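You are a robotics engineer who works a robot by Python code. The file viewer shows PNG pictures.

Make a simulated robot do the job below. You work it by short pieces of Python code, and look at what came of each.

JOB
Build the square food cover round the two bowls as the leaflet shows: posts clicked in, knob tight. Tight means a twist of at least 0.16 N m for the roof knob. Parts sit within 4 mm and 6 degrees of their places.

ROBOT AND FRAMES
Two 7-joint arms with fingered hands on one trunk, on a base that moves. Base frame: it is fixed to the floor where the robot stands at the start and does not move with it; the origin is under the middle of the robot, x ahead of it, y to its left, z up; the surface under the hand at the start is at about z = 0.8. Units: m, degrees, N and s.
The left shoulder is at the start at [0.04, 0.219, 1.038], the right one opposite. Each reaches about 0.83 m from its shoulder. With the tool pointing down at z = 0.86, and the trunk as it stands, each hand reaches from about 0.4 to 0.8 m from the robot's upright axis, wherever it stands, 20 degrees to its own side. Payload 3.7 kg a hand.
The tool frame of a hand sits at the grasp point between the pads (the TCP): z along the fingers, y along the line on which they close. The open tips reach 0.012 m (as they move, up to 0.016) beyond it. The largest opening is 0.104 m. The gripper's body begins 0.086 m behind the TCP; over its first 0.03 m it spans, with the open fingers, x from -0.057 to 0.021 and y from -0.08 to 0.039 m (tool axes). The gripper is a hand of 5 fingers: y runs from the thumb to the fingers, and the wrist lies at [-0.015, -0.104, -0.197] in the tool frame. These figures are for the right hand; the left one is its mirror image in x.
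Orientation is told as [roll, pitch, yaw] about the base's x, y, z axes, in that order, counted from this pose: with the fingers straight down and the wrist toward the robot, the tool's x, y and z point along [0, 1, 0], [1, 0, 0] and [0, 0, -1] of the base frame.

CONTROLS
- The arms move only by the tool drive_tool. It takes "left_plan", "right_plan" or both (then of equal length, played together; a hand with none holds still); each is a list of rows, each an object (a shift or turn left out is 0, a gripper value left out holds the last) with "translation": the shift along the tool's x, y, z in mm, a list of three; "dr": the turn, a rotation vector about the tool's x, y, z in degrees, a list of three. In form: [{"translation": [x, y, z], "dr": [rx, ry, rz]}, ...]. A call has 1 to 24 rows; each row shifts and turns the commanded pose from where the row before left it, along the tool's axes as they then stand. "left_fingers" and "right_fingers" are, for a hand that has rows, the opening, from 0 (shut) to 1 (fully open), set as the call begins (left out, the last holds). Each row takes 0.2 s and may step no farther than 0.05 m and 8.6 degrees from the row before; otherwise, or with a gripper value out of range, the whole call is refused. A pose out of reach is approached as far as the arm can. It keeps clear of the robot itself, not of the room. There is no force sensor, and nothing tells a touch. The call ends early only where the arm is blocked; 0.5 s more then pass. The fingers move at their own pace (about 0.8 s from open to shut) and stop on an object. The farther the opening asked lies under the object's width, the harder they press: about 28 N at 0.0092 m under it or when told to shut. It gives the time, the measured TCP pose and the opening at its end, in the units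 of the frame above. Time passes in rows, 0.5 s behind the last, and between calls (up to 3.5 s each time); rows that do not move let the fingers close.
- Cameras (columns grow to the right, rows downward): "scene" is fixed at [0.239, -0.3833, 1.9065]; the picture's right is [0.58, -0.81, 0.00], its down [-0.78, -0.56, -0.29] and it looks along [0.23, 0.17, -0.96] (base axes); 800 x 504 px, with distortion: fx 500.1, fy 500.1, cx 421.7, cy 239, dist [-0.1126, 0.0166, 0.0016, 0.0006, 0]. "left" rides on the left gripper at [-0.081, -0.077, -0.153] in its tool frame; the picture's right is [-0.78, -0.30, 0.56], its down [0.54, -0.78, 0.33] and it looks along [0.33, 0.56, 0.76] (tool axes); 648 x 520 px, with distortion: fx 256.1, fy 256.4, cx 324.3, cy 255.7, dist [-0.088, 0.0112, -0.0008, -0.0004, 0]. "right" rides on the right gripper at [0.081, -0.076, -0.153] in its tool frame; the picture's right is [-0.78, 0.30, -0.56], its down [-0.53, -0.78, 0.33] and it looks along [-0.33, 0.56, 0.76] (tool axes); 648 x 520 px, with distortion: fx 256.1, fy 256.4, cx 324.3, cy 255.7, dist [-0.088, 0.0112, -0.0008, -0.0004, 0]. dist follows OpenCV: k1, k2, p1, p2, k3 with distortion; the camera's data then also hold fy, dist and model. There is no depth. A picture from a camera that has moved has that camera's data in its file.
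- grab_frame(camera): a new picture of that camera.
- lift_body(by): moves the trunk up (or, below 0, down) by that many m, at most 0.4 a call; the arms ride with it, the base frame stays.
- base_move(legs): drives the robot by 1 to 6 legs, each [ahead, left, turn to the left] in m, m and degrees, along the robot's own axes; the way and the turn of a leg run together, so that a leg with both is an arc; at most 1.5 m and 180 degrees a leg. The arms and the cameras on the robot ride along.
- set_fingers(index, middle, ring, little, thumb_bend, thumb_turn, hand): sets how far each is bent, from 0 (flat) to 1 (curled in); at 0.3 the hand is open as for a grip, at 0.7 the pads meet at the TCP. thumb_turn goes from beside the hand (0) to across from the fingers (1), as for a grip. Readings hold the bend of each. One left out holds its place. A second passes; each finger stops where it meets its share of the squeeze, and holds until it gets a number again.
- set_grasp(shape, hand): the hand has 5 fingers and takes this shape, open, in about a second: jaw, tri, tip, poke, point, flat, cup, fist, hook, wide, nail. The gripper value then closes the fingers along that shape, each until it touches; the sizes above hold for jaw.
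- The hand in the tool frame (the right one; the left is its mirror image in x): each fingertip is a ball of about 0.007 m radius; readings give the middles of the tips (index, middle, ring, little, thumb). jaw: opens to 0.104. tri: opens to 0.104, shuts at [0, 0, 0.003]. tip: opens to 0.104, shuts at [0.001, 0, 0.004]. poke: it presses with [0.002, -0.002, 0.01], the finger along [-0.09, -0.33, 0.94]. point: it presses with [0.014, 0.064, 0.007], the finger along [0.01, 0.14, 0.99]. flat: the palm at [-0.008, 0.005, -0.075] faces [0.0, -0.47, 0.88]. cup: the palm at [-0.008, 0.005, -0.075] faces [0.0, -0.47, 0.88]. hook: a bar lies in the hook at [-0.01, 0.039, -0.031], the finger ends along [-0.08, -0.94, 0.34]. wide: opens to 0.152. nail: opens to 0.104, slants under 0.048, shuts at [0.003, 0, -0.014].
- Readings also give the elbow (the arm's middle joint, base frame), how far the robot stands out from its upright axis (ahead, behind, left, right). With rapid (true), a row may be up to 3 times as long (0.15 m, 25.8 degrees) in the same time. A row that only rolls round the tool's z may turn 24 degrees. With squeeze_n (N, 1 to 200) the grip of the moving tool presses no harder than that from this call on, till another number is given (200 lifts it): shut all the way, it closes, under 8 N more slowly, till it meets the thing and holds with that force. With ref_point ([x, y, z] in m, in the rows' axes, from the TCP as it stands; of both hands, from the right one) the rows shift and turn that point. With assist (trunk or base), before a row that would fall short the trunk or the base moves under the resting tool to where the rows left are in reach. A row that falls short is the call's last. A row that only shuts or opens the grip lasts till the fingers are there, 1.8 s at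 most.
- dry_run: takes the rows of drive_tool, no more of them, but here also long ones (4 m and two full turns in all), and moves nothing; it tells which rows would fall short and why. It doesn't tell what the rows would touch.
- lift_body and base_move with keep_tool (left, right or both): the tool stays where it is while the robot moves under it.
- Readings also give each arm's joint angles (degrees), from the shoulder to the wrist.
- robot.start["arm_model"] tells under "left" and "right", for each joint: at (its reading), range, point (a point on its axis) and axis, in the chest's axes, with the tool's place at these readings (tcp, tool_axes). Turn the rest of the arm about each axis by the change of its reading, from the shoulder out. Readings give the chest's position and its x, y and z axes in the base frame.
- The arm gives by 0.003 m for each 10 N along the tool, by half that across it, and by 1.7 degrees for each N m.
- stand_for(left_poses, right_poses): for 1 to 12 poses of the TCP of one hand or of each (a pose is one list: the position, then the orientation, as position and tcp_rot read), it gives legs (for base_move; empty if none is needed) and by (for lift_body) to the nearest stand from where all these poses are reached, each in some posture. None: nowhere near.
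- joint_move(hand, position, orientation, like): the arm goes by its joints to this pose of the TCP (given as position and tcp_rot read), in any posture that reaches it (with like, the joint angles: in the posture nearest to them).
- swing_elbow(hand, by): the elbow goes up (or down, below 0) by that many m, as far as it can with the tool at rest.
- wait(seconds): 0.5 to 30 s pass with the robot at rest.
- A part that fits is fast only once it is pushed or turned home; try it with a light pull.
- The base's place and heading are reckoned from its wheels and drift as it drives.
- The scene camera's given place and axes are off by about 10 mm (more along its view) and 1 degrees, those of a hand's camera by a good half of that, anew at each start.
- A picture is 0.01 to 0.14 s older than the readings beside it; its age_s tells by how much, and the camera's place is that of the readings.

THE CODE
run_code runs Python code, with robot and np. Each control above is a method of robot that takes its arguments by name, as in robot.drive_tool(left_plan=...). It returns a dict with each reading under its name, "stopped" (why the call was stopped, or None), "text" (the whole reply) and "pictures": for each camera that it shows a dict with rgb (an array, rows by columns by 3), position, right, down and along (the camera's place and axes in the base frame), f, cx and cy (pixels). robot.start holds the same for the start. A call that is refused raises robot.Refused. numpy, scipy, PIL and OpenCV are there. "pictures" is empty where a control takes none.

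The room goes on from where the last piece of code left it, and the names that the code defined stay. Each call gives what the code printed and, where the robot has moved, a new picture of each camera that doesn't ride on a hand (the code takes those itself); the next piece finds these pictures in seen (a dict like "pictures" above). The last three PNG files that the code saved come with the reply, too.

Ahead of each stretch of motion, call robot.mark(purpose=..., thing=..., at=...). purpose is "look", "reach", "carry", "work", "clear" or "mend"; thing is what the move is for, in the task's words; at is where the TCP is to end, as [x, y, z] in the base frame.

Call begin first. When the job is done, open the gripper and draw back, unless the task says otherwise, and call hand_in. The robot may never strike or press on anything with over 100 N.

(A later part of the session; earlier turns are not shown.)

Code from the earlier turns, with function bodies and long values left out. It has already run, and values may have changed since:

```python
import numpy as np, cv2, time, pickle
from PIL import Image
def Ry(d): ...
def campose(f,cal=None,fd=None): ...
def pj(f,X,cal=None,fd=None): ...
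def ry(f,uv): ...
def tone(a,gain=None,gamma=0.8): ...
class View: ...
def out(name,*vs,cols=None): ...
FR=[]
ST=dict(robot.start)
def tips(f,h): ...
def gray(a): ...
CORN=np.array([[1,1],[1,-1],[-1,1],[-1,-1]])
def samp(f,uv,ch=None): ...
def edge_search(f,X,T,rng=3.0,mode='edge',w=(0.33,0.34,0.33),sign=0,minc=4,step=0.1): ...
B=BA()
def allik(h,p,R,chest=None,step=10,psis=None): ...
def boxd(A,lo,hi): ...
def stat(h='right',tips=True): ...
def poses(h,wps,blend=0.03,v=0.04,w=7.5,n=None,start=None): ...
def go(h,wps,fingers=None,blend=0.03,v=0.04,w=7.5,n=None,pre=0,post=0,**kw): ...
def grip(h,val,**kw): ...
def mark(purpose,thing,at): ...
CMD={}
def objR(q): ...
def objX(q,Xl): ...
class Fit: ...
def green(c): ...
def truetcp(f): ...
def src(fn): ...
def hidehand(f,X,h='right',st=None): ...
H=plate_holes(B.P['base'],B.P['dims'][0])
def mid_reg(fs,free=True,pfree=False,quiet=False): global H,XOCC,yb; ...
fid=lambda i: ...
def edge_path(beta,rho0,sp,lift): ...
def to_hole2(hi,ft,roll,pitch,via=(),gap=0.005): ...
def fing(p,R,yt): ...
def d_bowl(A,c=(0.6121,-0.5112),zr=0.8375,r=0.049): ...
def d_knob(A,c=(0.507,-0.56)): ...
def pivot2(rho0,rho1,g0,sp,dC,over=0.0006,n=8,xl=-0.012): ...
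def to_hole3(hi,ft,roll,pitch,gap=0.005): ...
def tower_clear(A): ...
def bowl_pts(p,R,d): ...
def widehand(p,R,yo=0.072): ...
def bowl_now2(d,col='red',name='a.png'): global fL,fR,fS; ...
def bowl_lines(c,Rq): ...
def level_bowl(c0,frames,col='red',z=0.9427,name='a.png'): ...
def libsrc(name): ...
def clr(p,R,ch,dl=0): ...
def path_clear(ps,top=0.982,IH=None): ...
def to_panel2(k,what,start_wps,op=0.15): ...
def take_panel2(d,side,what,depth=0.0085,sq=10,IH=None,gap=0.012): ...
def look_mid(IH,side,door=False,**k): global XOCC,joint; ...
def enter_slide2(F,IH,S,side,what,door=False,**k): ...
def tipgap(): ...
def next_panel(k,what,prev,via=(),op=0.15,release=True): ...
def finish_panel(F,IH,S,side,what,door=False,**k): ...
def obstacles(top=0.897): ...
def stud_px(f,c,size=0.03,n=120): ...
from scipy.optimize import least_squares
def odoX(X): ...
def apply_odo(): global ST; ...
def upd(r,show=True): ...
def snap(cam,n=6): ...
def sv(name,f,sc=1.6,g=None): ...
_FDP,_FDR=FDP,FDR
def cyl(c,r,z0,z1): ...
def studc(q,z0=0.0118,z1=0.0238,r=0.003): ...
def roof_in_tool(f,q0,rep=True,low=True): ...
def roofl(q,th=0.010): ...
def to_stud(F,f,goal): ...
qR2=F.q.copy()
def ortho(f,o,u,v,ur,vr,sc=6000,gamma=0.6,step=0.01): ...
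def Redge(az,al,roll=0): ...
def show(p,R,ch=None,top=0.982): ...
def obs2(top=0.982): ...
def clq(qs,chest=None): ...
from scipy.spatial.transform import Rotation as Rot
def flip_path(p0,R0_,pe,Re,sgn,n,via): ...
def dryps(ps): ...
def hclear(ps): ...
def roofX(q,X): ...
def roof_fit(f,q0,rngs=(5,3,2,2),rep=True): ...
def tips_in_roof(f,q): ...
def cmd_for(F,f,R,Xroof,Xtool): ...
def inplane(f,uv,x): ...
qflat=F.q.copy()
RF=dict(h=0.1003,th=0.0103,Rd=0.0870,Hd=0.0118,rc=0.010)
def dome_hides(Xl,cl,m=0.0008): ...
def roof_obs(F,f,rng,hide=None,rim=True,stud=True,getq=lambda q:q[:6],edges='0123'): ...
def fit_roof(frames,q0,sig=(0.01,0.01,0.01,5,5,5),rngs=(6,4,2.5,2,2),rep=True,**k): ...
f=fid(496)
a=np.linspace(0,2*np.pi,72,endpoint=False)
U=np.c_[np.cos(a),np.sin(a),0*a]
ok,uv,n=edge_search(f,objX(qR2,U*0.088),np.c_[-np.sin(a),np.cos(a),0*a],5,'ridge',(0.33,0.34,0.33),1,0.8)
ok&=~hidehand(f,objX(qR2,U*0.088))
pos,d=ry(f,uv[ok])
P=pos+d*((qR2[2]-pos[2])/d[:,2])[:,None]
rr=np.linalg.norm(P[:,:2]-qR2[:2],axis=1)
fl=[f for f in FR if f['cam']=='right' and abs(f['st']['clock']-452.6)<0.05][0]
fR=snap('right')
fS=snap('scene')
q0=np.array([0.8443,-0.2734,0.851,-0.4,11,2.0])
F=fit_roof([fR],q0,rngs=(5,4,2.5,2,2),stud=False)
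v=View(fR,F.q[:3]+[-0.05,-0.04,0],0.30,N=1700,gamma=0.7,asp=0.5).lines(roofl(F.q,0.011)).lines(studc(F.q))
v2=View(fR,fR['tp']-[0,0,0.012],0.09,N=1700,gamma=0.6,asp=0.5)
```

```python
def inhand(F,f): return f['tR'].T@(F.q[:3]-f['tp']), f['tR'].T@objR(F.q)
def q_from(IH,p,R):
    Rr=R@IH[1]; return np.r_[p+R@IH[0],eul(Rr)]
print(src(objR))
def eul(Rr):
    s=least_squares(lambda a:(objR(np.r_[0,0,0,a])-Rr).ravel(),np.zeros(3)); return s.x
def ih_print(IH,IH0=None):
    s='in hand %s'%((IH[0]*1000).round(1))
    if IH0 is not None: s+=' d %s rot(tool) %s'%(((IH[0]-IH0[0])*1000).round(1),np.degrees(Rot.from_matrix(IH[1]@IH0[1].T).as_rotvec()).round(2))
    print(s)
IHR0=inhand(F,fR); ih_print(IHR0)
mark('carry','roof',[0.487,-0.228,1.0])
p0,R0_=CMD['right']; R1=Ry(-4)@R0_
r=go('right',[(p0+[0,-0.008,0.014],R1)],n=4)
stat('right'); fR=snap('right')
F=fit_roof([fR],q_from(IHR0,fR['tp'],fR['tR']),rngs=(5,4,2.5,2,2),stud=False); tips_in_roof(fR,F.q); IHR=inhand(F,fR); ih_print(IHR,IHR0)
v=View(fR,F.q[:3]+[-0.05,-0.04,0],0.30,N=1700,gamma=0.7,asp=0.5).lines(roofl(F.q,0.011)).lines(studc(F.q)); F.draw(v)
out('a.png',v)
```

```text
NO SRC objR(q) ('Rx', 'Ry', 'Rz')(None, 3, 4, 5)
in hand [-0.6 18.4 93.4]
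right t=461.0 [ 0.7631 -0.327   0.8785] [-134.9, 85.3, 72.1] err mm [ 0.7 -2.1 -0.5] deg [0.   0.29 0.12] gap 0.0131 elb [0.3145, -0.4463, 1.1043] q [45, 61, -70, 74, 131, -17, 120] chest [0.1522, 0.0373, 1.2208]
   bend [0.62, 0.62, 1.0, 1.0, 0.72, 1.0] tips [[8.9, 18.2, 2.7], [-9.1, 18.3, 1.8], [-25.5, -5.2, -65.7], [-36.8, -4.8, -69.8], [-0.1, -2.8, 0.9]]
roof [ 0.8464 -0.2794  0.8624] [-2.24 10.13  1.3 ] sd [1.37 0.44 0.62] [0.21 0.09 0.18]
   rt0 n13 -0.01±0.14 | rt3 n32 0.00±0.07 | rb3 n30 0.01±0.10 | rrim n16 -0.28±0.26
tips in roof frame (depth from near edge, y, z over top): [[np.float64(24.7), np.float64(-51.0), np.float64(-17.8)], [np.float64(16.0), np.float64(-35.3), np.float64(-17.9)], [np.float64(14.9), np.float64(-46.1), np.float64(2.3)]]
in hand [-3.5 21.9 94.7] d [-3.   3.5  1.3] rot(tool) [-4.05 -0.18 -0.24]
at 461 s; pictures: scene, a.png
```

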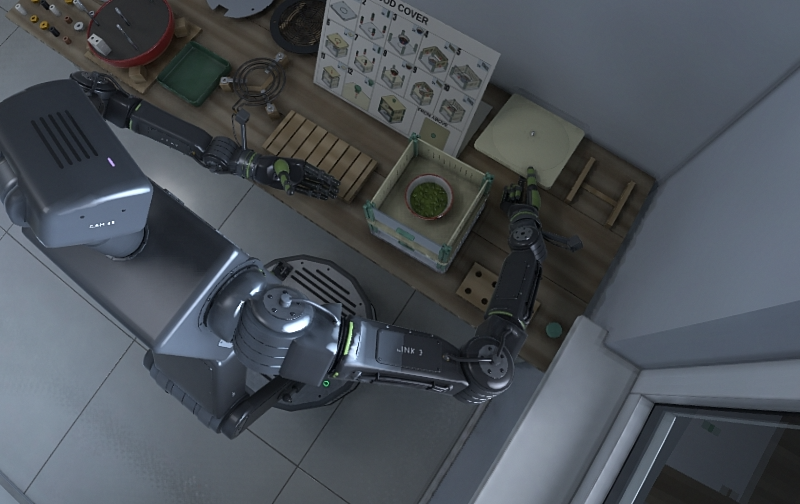

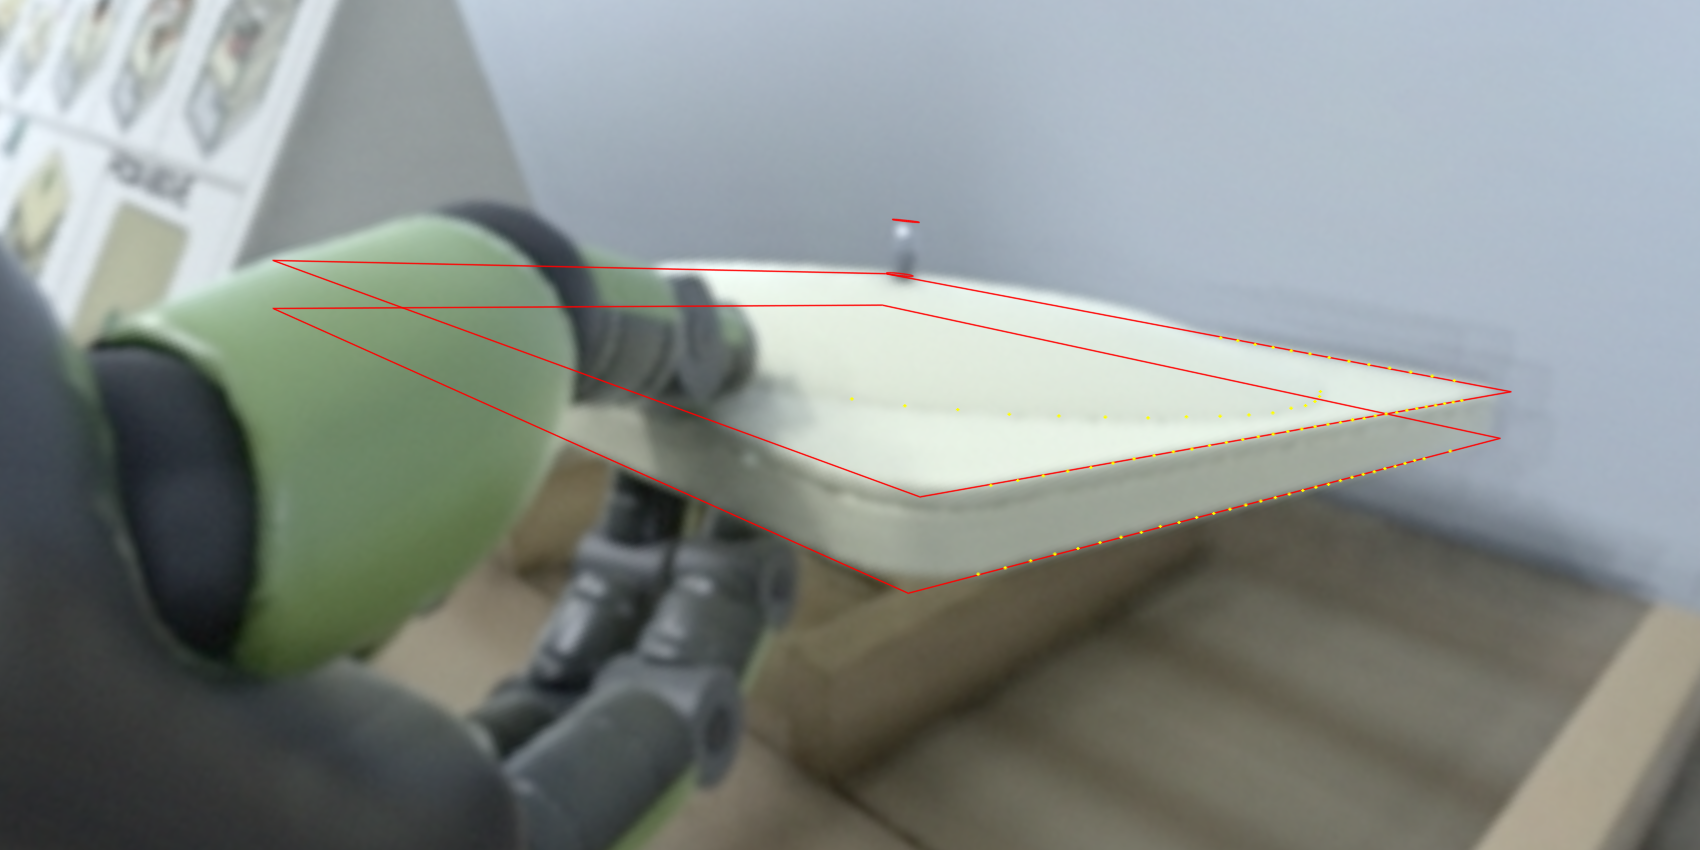

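```python
def hand_for(q,IH):
    R=objR(q)@IH[1].T; return np.array(q[:3])-R@IH[0],R
ZR=0.9747+0.011   # roof top when seated
qT=np.r_[B.P['mid'][:2],ZR,0,0,B.P['mid'][3]]
def roof_pts(q):
    g=np.linspace(-0.1,0.1,11); P=np.array([[x,y,z] for x in g for y in g for z in(0,-0.011) if abs(x)>0.099 or abs(y)>0.099 or z<0]); return np.c_[objX(q,P),np.zeros(len(P))]
def rclear(ps,IH):
    res={}
    for p,R in ps:
        Rr=R@IH[1]; A=roof_pts(np.zeros(6)); A[:,:3]=p+R@IH[0]+A[:,:3]@Rr.T
        for k in('tower','leaf','back','wall'): res.setdefault(k,[]).append(boxd(A,*obs2()[k]))
    return {k:(int(round(min(v)*1000)),int(np.argmin(v))) for k,v in res.items()}
pA,RA=hand_for(np.r_[0.84,-0.300,0.915,0,0,2.5],IHR); pB,RB=hand_for(np.r_[0.825,-0.300,1.055,0,0,4.45],IHR)
print(pA,pB,RB.round(2),'az',np.degrees(np.arctan2(RB[1,2],RB[0,2])),'up',np.degrees(np.arcsin(RB[2,2])))
ps=poses('right',[(pA,RA),(pB,RB)],blend=0.03,v=0.025,w=4); print(len(ps),hclear(ps),rclear(ps,IHR))
for dx in (0.10,0.15,0.2):
    pC,RC=hand_for(qT+[dx,0,0.06,0,0,0],IHR); pD,RD=hand_for(qT+[dx,0,0.012,0,5,0],IHR)
    print(dx,pC.round(3)); 
    dryps([(pA,RA),(pB,RB)]+[(pB+(pC-pB)*t,RC) for t in(0.25,0.5,0.75,1)]+[(pD,RD),(pD+[-0.03,0,-0.03],RD)])
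    print([(int(x[1]),round(x[0]),np.round(x[3][4:]).astype(int).tolist()) for x in allik('right',pD,RD,step=15) if x[3][4]>0 and x[1]<125])
```

```text
[ 0.7565 -0.3499  0.9144] [ 0.7433 -0.3528  1.0544] [[ 0.51  0.19  0.84]
 [-0.86  0.13  0.5 ]
 [-0.01 -0.97  0.23]] az 30.635266529087776 up 13.346413106786287
9 {'tower': (18, 0), 'table': (5, 0), 'sill': (69, 3), 'wall': (62, 8), 'back': (183, 2), 'leaf': (130, 0), 'roof': (-32, 0)} {'tower': (55, 5), 'leaf': (21, 0), 'back': (14, 0), 'wall': (203, 8)}
0.1 [ 0.581 -0.242  1.045]
dry 8 every row is in reach
[(0, 14, [57, -94, 137]), (15, 14, [62, -82, 144]), (30, 14, [66, -70, 151]), (45, 14, [68, -57, 157]), (60, 8, [69, -44, 164]), (105, 1, [15, -9, -122]), (120, 14, [129, 14, 131])]
0.15 [ 0.631 -0.242  1.045]
dry 8 every row is in reach
[(0, 22, [53, -90, 139]), (15, 22, [59, -79, 147]), (30, 19, [63, -67, 153]), (45, 12, [66, -54, 160]), (60, 5, [68, -42, 167]), (90, 3, [60, -17, -169]), (105, 22, [17, -8, -119]), (120, 14, [128, 13, 137])]
0.2 [ 0.681 -0.242  1.045]
dry 8 every row is in reach
[(0, 29, [50, -86, 139]), (15, 25, [57, -75, 147]), (30, 18, [62, -64, 154]), (45, 11, [66, -53, 161]), (60, 4, [69, -41, 168]), (90, 0, [66, -17, -172]), (105, 31, [29, -6, -126])]
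at 461 s; pictures: scene
```

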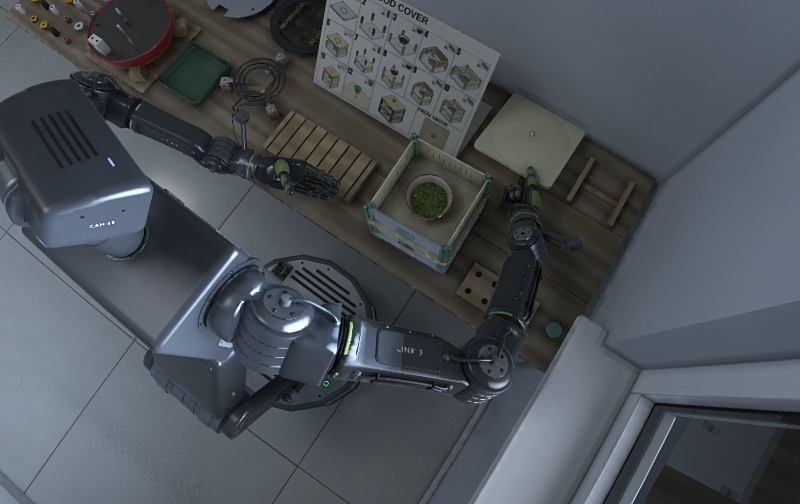

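```python
fprev=fR
r=go('right',[(pA,RA)],v=0.012,w=2.5)
stat('right'); fR=snap('right'); fS=snap('scene')
def inhand_fit(f,IH):
    F=fit_roof([f],q_from(IH,f['tp'],f['tR']),rngs=(4,2.5,2,2),stud=False); tips_in_roof(f,F.q); I=inhand(F,f); ih_print(I,IH); return F,I
F,IH2=inhand_fit(fR,IHR)
def blendcmp(f0,f1,box=(130,170,440,380),sc=4):
    x0,y0,x1,y1=box; a=gray(tone(f0['img'],None,0.7).astype(float))[y0:y1,x0:x1]; b=gray(tone(f1['img'],None,0.7).astype(float))[y0:y1,x0:x1]
    return cv2.resize(np.dstack([a,b,b]).astype(np.uint8),None,fx=sc,fy=sc,interpolation=cv2.INTER_CUBIC)[::-1,::-1]
Image.fromarray(blendcmp(fprev,fR,sc=5)).save('a.png')
```

```text
right t=462.6 [ 0.7557 -0.3504  0.916 ] [-177.7, 76.5, 31.4] err mm [-0.8 -0.5  1.6] deg [-0.03 -0.18  0.32] gap 0.0133 elb [0.2842, -0.4464, 1.0795] q [29, 60, -46, 72, 143, -23, 96] chest [0.1522, 0.0373, 1.2208]
   bend [0.62, 0.63, 1.0, 1.0, 0.72, 1.0] tips [[8.9, 18.2, 2.7], [-9.1, 18.3, 1.8], [-25.5, -5.2, -65.7], [-36.8, -4.8, -69.8], [0.0, -2.1, 2.3]]
roof [ 0.8451 -0.2999  0.913 ] [-0.04  0.27  3.02] sd [1.8  0.58 0.47] [0.23 0.09 0.21]
   rt0 n13 0.03±0.19 | rt3 n31 0.08±0.06 | rb3 n22 -0.02±0.09 | rrim n16 -0.45±0.33
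tips in roof frame (depth from near edge, y, z over top): [[np.float64(18.5), np.float64(-50.6), np.float64(-14.5)], [np.float64(9.8), np.float64(-34.8), np.float64(-14.7)], [np.float64(9.9), np.float64(-45.0), np.float64(5.2)]]
in hand [-0.5 26.9 99.1] d [3.  5.  4.4] rot(tool) [-0.4  -0.14  0.24]
at 463 s; pictures: scene, a.png
```

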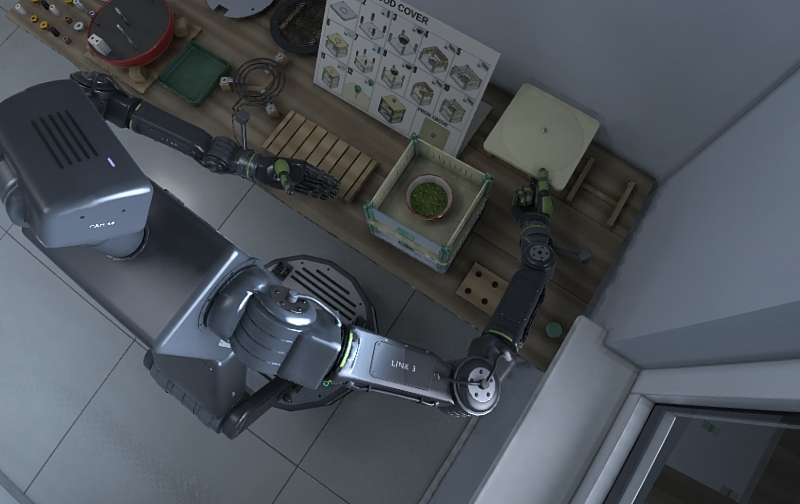

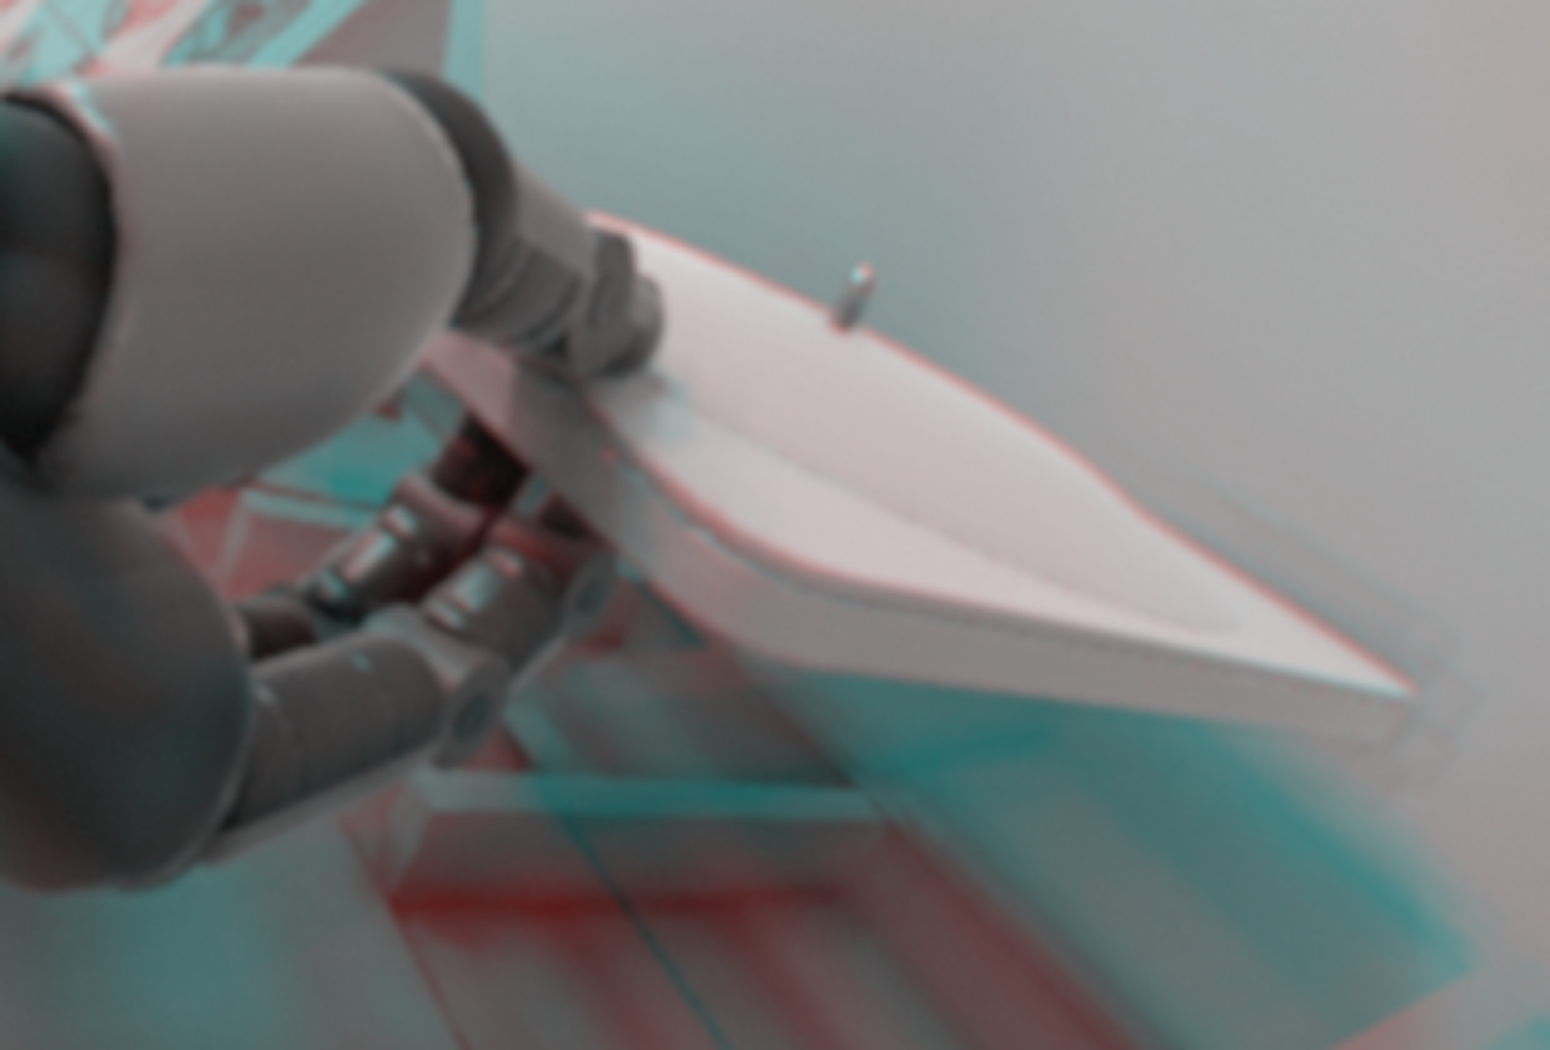

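```python
fprev=fR
r=go('right',[(pB,RB)],v=0.025)
stat('right'); fR=snap('right'); fL=snap('left')
Image.fromarray(blendcmp(fprev,fR,sc=5)).save('a.png'); sv('b.png',fL,2)
```

```text
right t=464.5 [ 0.7437 -0.3529  1.0553] [-177.4, 76.7, 33.2] err mm [ 0.4 -0.1  0.9] deg [-0.07  0.03 -0.12] gap 0.0133 elb [0.2607, -0.4844, 1.1655] q [44, 76, -55, 89, 132, -24, 123] chest [0.152, 0.0372, 1.2208]
   bend [0.62, 0.63, 1.0, 1.0, 0.72, 1.0] tips [[8.9, 18.2, 2.7], [-9.1, 18.3, 1.8], [-25.5, -5.2, -65.7], [-36.8, -4.8, -69.8], [0.0, -2.1, 2.3]]
at 464 s; pictures: scene, a.png, b.png
```

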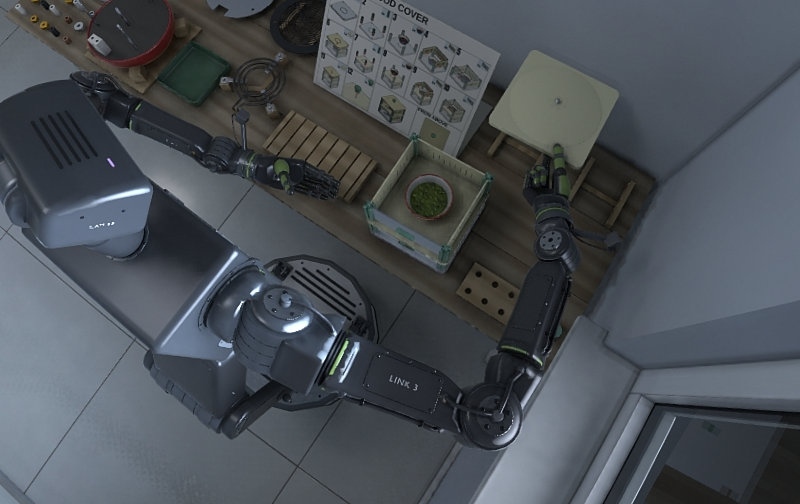

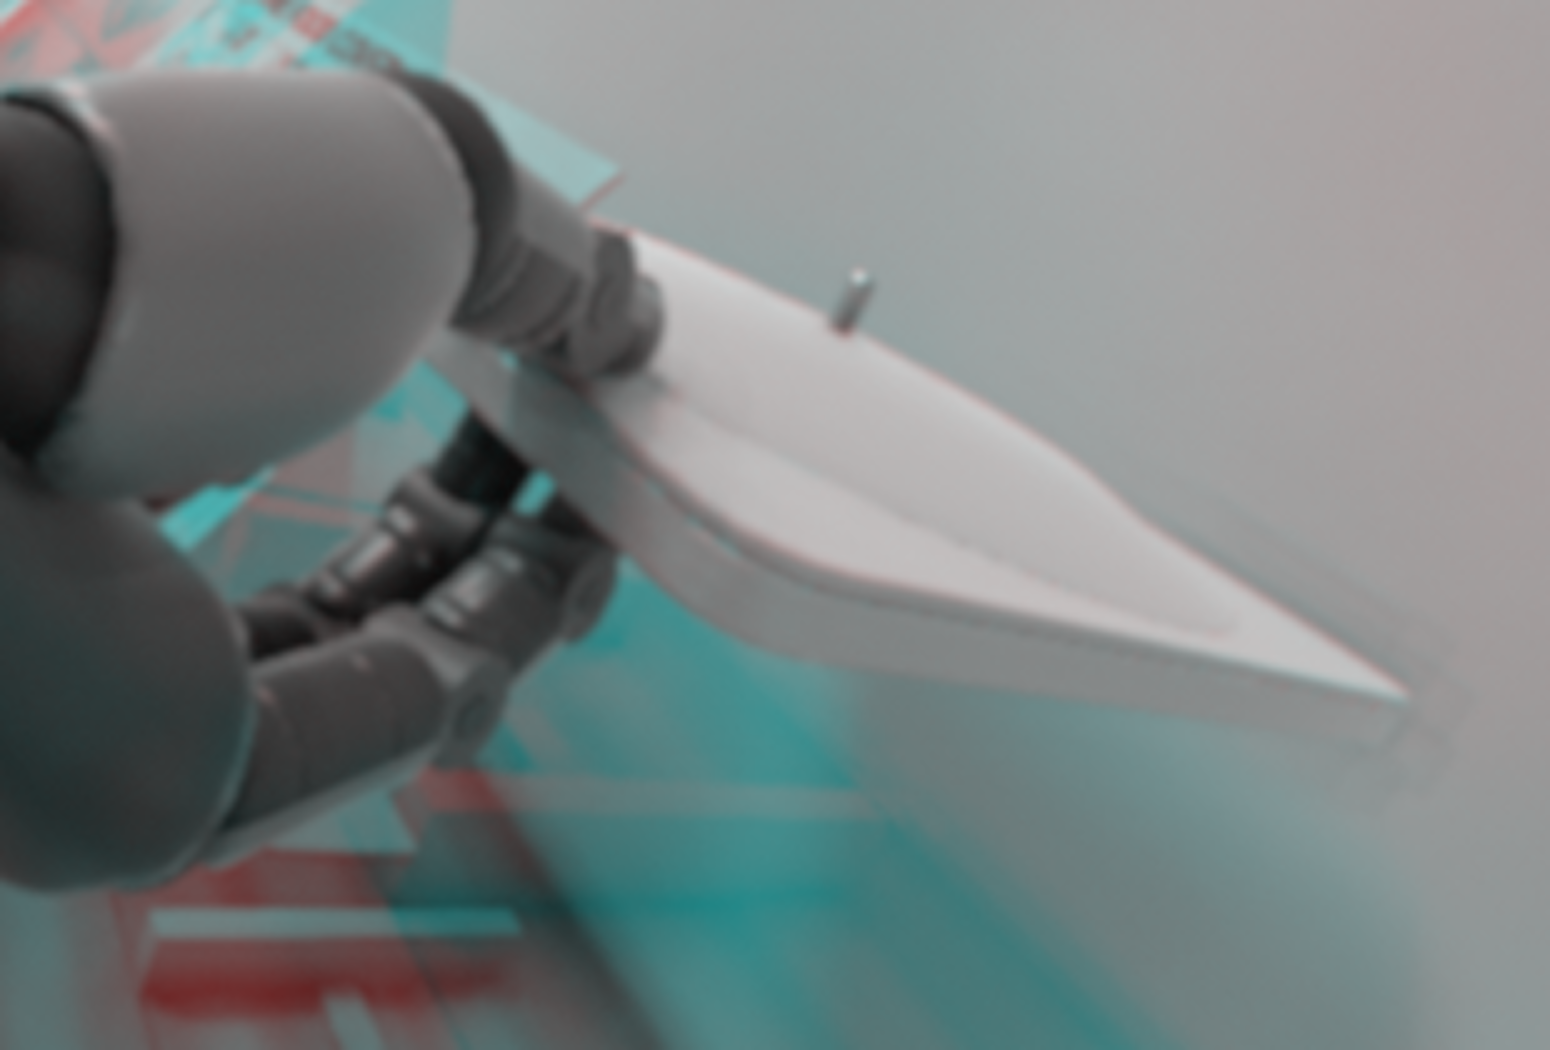

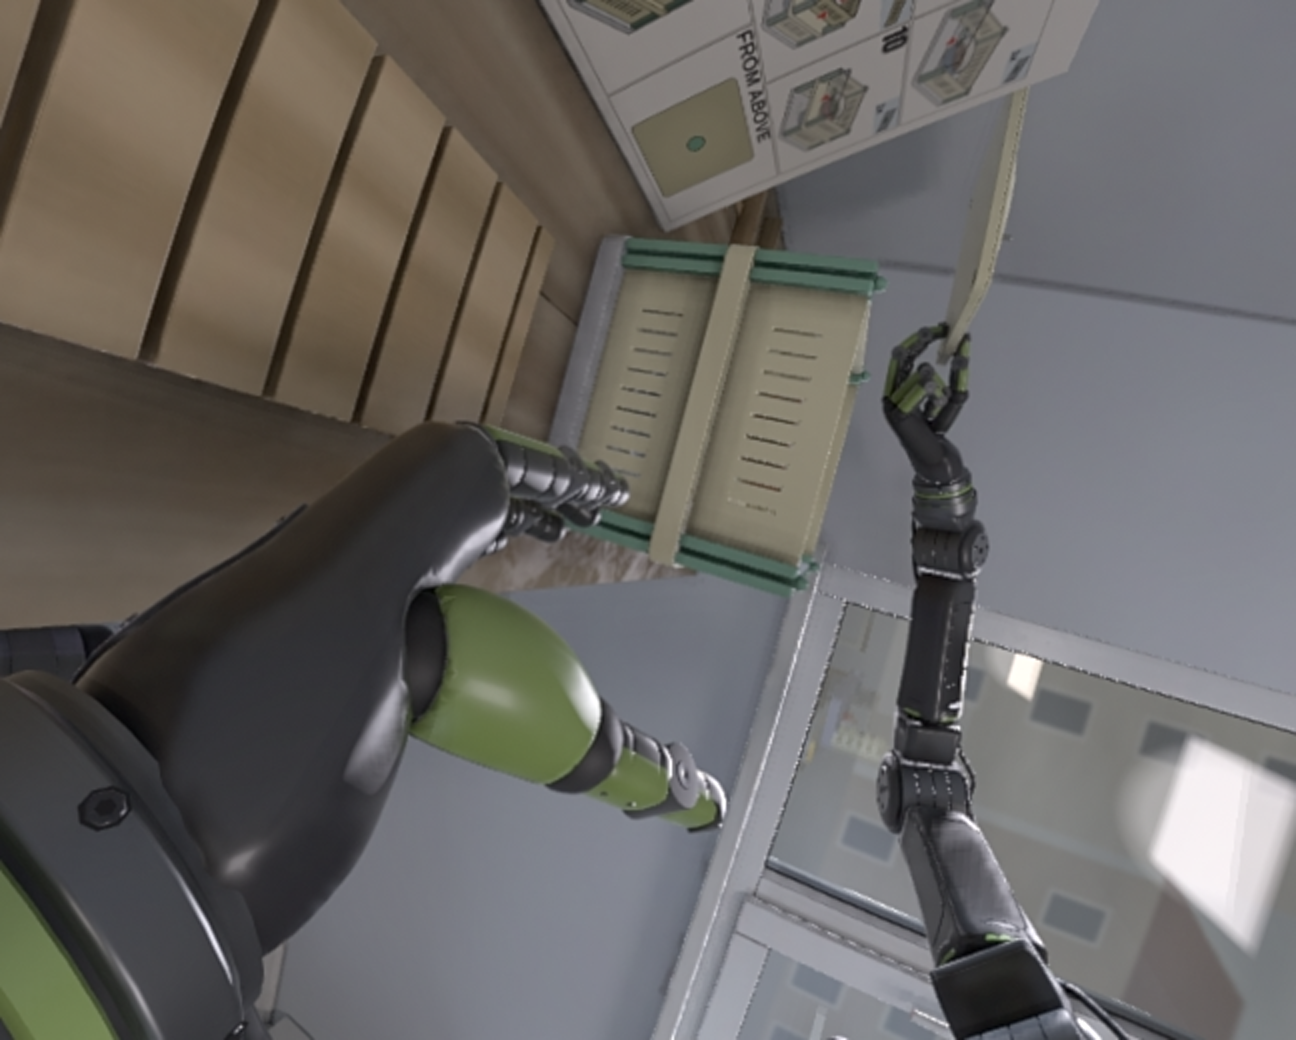

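```python
fprev=fR; b0=np.array(ST['robot x, y, heading'])
r=upd(robot.base_move(legs=[[-0.15,0,0]])); b1=np.array(ST['robot x, y, heading']); print(b0,b1)
for h in('left','right'): CMD[h]=(CMD[h][0]+np.array([-0.15,0,0]),CMD[h][1])
stat('right'); stat('left',False)
fS=snap('scene'); fL=snap('left'); fR=snap('right')
Image.fromarray(blendcmp(fprev,fR,sc=5)).save('a.png'); sv('b.png',fL,2); sv('c.png',fR,2)
```

```text
[ 0.1497  0.0407 -0.    ] [0.0036 0.0362 0.3   ]
right t=466.4 [ 0.5968 -0.3527  1.0552] [-177.4, 76.6, 33.2] err mm [3.5 0.1 0.8] deg [-0.02 -0.06 -0.12] gap 0.0134 elb [0.1151, -0.4833, 1.1632] q [44, 76, -55, 89, 132, -24, 123] chest [0.004299999999999998, 0.038, 1.2206]
   bend [0.63, 0.63, 1.0, 1.0, 0.71, 1.0] tips [[9.3, 16.8, 2.3], [-8.5, 17.6, 2.4], [-25.5, -4.4, -64.6], [-35.7, -5.0, -71.2], [1.2, -2.8, 2.1]]
left t=466.4 [0.2946 0.0199 0.9345] [-114.8, 41.0, -24.9] err mm [-0.2  0.2  1.5] deg [ 0.14 -0.06 -0.03] gap 0.1039 elb [0.1565, 0.4953, 1.046] q [33, 52, -89, 118, -128, -12, -58] chest [0.004299999999999998, 0.038, 1.2206]
at 466 s; pictures: scene, a.png, b.png, c.png
```

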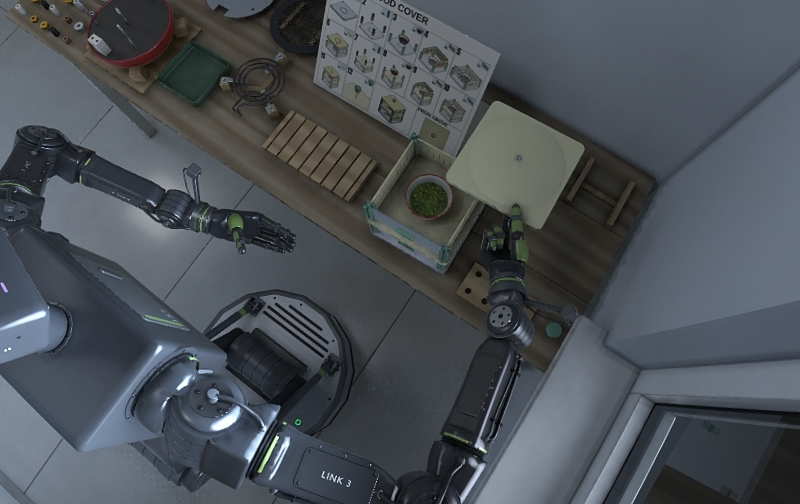

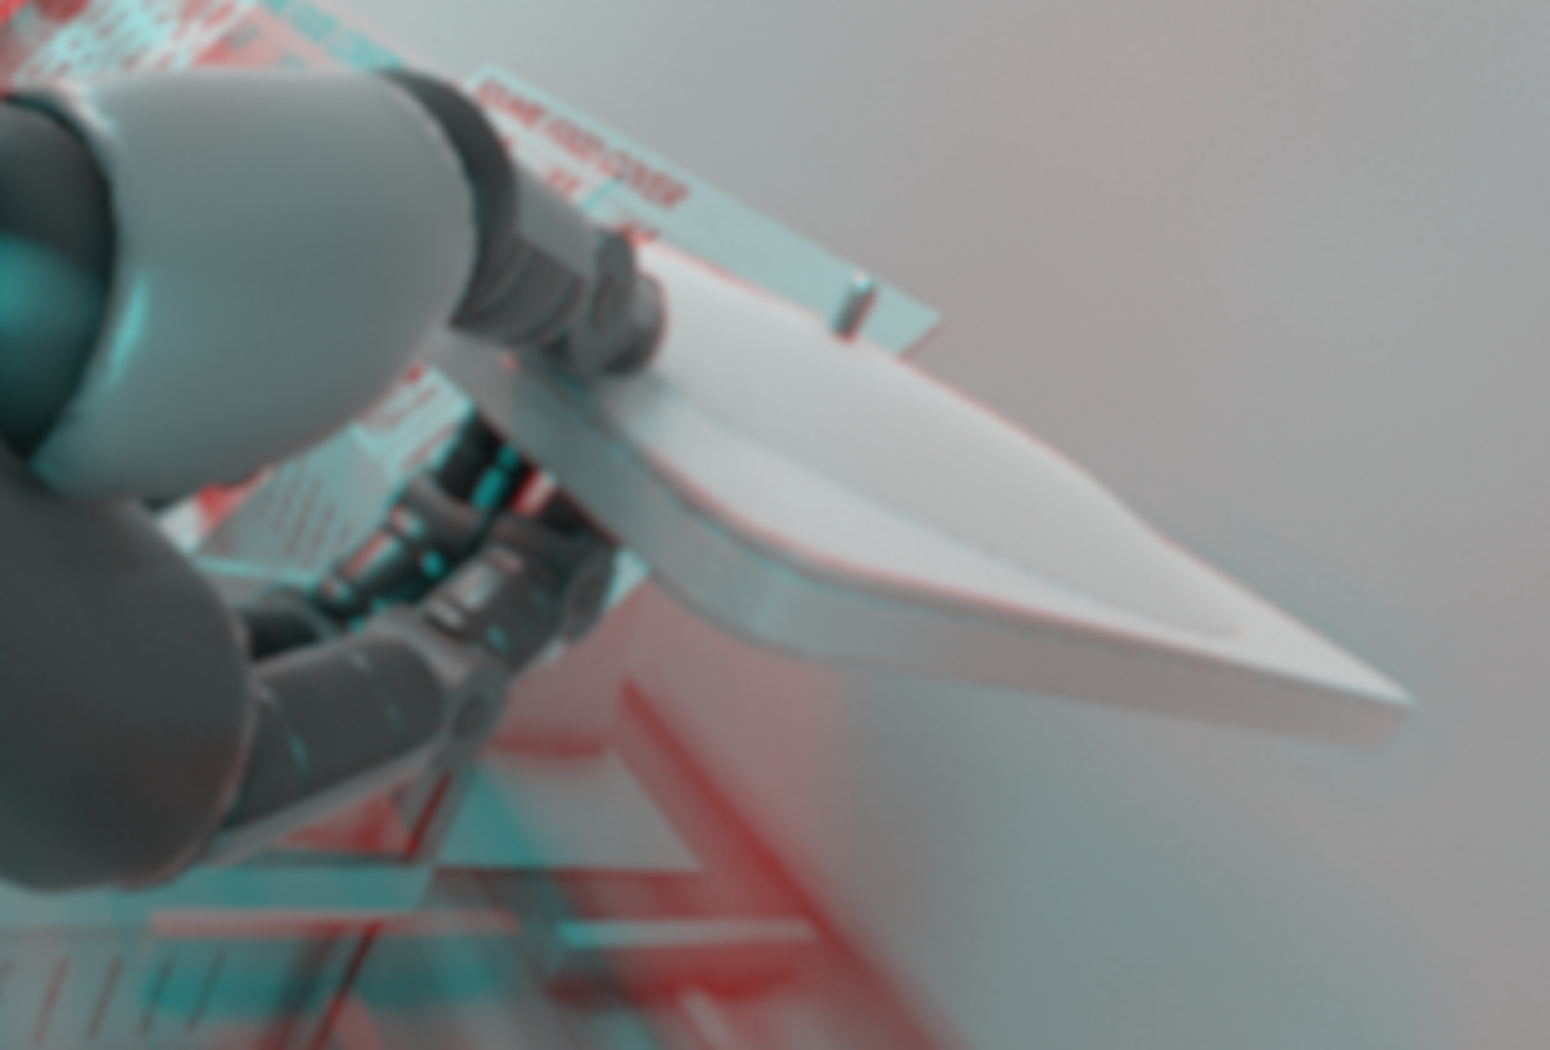

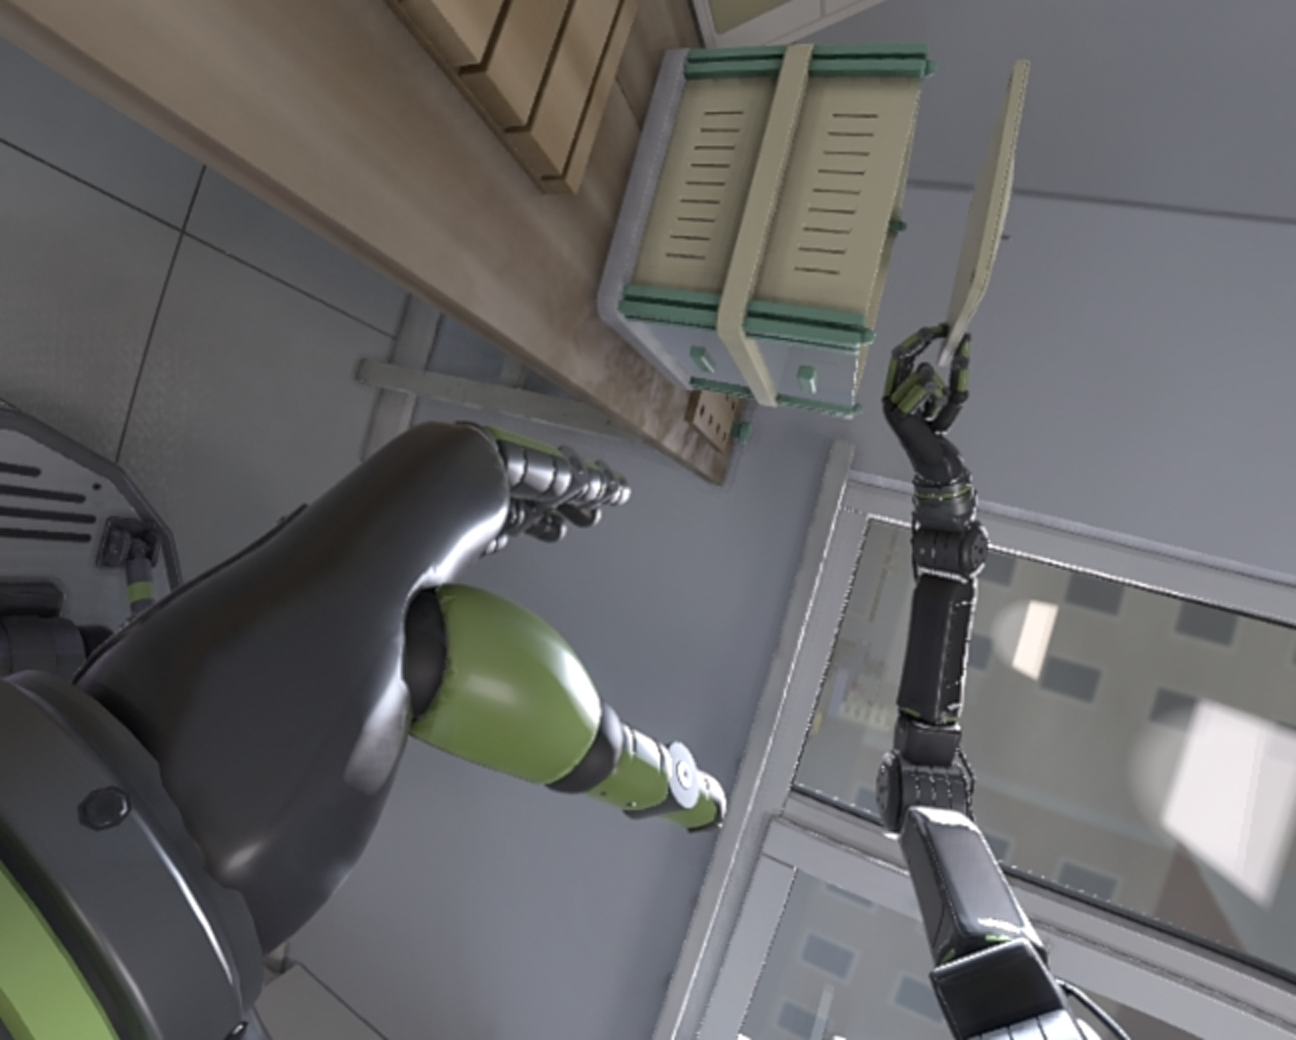

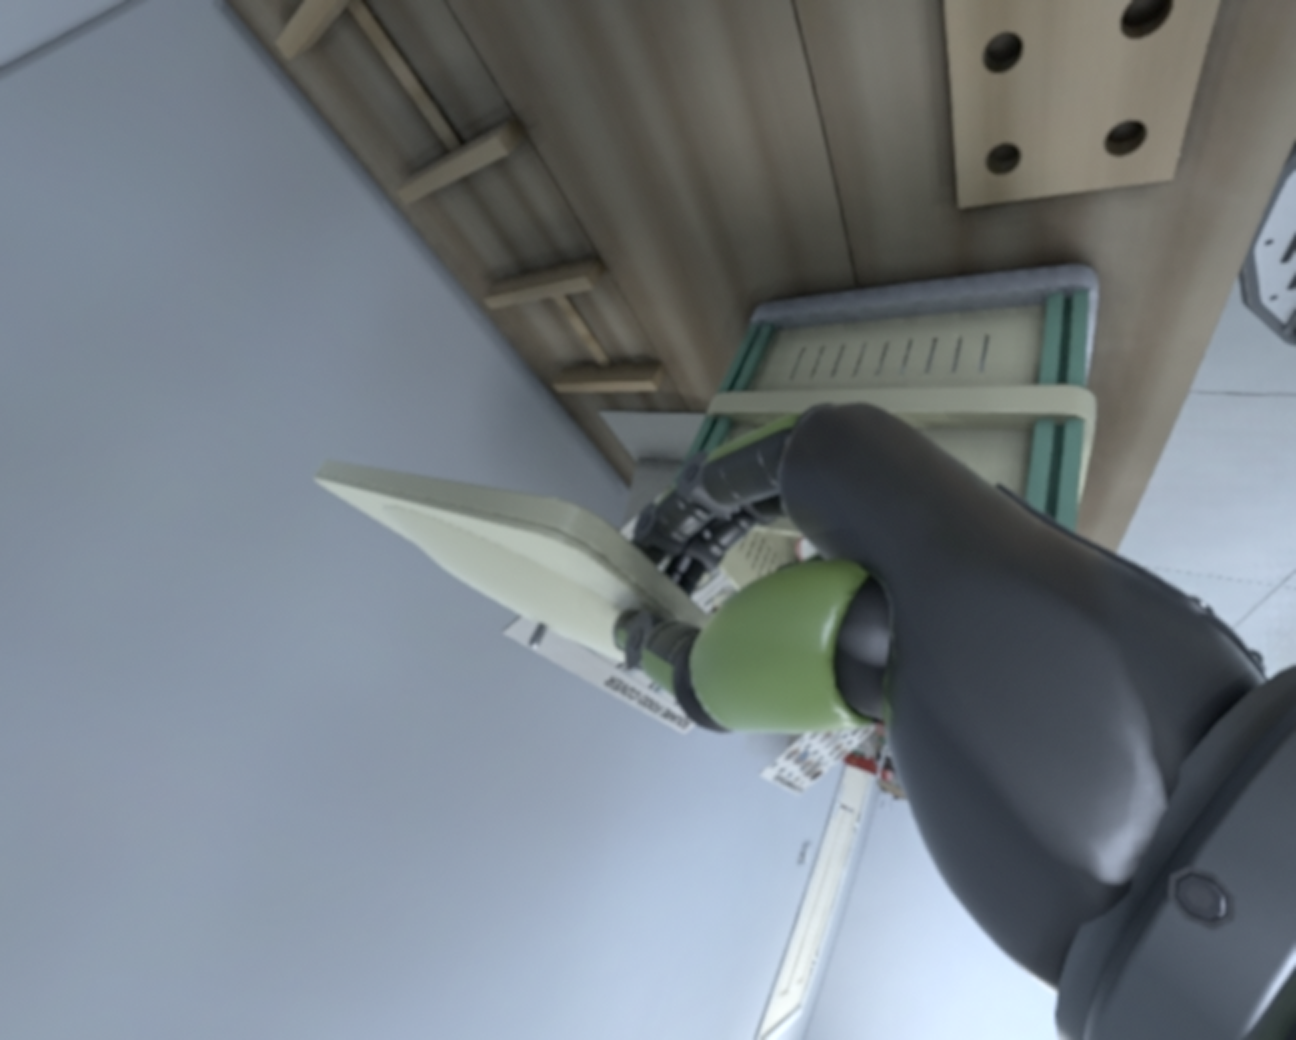

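```python
CMD['right']=(CMD['right'][0]+[0.0033,0,0],CMD['right'][1]); CMD['left']=(CMD['left'][0]+[0.002,-0.001,0],CMD['left'][1])
FDP,FDR=0.005,0.4
b=mid_reg([fS,fR,fL],free=False); b=mid_reg([fS,fR,fL],free=False)
FDP,FDR=_FDP,_FDR
for f in (fR,fL): print(f['cam'],(f['fd'][:3]*1000).round(2),np.degrees(f['fd'][3:]).round(3))
def fit3(fs,q0,**k):
    F=fit_roof(fs,q0,rngs=(5,3,2.5,2,2),stud=False,**k); return F
tp,tR=truetcp(fR); F=fit3([fS,fL,fR],q_from(IHR,tp,tR))
vs=[]
for f,up in ((fS,(1,0,0)),(fL,(0,0,1)),(fR,(0,0,1))):
    v=View(f,F.q[:3],0.30,N=900,gamma=0.7,asp=0.9 if f is fS else 0.45,up=up).lines(roofl(F.q,0.011)).lines(studc(F.q)); F.draw(v); vs.append(v)
Image.fromarray(np.hstack([vs[0].a,np.vstack([vs[1].a,vs[2].a])])).save('a.png')
```

```text
mid [ 0.563  -0.189   0.9042  4.455 ] moved [0. 0. 0. 0.] base-mid [ 0.  0. -0.  0.] right fd [-0.1 -0.3  0.3] left fd [-0.1  0.8  0.1]
mid [ 0.563  -0.189   0.9042  4.455 ] moved [0. 0. 0. 0.] base-mid [ 0.  0. -0.  0.] right fd [-0.2 -0.3  0.2] left fd [-0.1  0.8  0.1]
right [-0.24 -0.27  0.2 ] [-0.196  0.291  0.056]
left [-0.12  0.76  0.12] [-0.245  0.356 -0.087]
roof [ 0.6798 -0.3036  1.0512] [-1.67  1.16  3.98] sd [0.13 0.08 0.05] [0.03 0.03 0.07]
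   st0 n36 0.01±0.07 | st1 n36 -0.30±0.09 | st3 n36 -0.19±0.08 | lb0 n8 0.71±0.85 | lb1 n36 -0.01±0.14 | lb2 n23 -0.01±0.17 | rt0 n12 -0.20±0.07 | rb2 n4 0.65±0.53 | rt3 n31 0.01±0.14 | rb3 n4 -1.43±0.55 | rrim n16 -0.59±0.47
at 466 s; pictures: a.png
```

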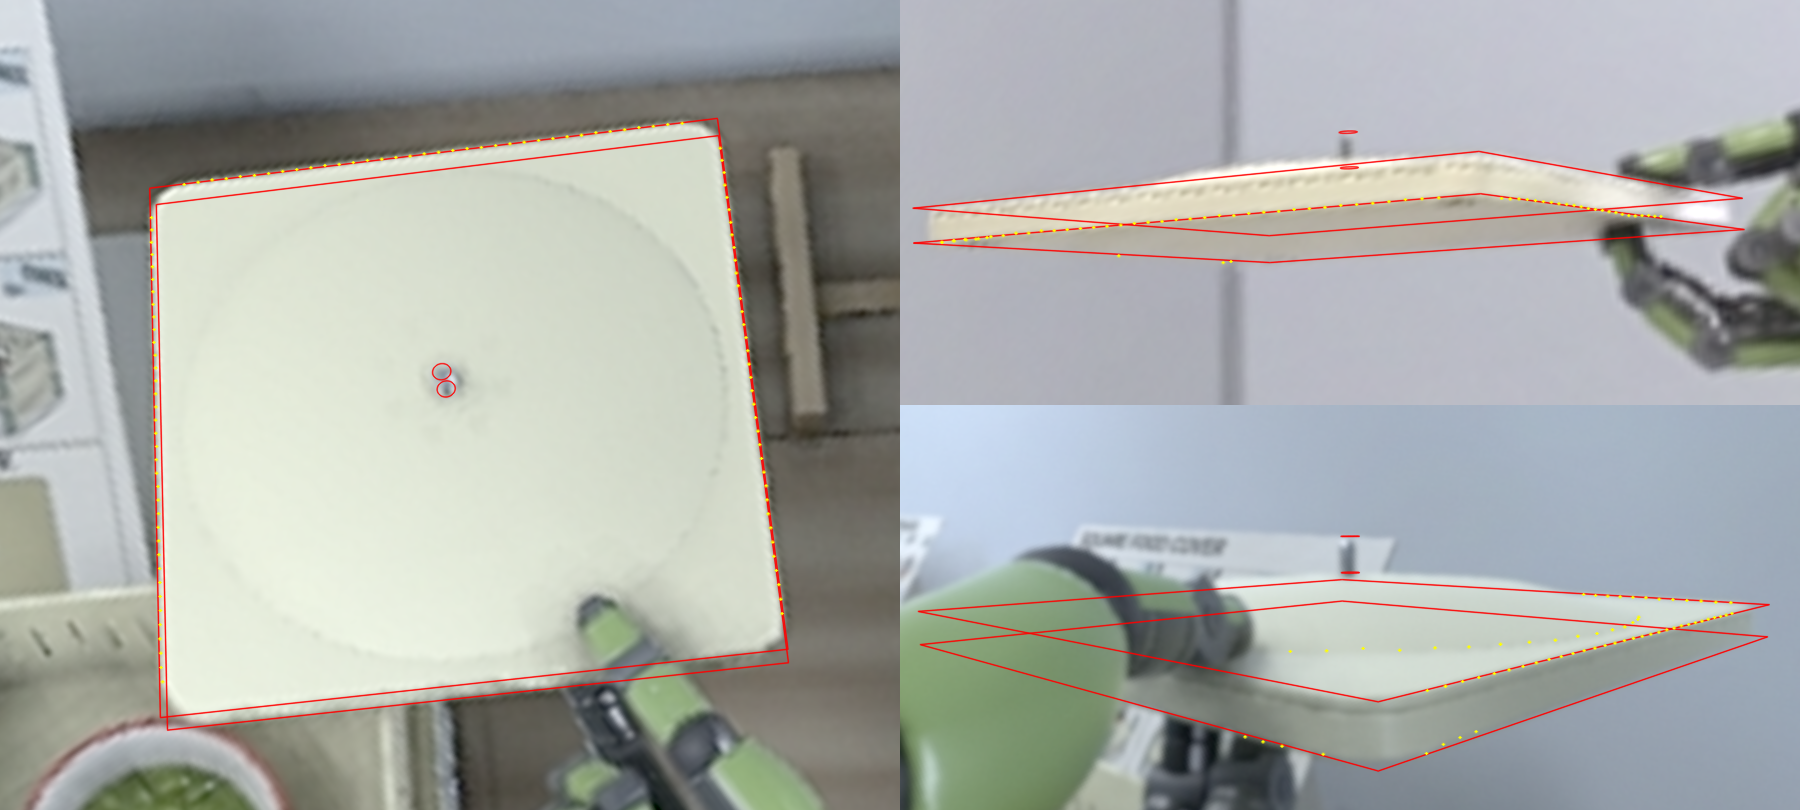

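```python
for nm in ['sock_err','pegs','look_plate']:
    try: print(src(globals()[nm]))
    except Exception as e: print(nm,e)
print(H.round(4),CORN)
IHR=(tR.T@(F.q[:3]-tp),tR.T@objR(F.q)); ih_print(IHR); qcur=F.q.copy()
Xn=objX(F.q,np.array([[-0.087,0.087,-0.011]]))[0]
v=View(fL,Xn,0.05,N=800,gamma=0.9,asp=0.6); v2=View(fL,np.r_[H[2][:2],0.976],0.05,N=800,gamma=0.8,asp=0.6)
v3=View(fid(482),np.r_[H[2][:2],0.976],0.05,N=800,gamma=0.8,asp=0.6,up=(1,0,0)); v4=View(fL,np.r_[H[0][:2],0.976],0.05,N=800,gamma=0.8,asp=0.6)
out('a.png',v,v2,v3,v4,cols=2)
```

```text
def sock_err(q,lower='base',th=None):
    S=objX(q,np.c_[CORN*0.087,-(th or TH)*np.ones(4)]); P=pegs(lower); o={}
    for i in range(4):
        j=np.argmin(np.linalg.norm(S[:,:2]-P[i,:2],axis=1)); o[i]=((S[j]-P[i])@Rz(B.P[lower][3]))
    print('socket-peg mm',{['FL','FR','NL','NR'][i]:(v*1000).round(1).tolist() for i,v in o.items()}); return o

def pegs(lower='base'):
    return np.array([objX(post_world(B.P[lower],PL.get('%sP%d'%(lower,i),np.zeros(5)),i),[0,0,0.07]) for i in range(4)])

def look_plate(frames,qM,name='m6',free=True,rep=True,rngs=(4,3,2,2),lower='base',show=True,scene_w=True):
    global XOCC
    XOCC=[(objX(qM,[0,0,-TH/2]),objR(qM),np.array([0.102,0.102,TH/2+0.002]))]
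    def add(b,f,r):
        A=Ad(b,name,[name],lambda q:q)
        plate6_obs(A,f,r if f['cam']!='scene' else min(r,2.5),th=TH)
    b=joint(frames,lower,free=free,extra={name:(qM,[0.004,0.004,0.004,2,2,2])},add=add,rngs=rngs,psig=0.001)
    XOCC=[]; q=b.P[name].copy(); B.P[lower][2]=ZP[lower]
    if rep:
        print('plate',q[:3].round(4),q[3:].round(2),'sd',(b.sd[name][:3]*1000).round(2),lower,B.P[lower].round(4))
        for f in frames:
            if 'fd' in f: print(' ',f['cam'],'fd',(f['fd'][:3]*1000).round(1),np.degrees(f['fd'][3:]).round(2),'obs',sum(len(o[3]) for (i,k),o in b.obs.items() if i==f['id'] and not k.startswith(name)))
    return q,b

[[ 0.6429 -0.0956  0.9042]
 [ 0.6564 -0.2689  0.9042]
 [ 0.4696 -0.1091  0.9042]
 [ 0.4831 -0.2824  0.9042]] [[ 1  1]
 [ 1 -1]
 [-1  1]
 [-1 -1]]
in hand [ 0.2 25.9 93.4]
at 466 s; pictures: a.png
```

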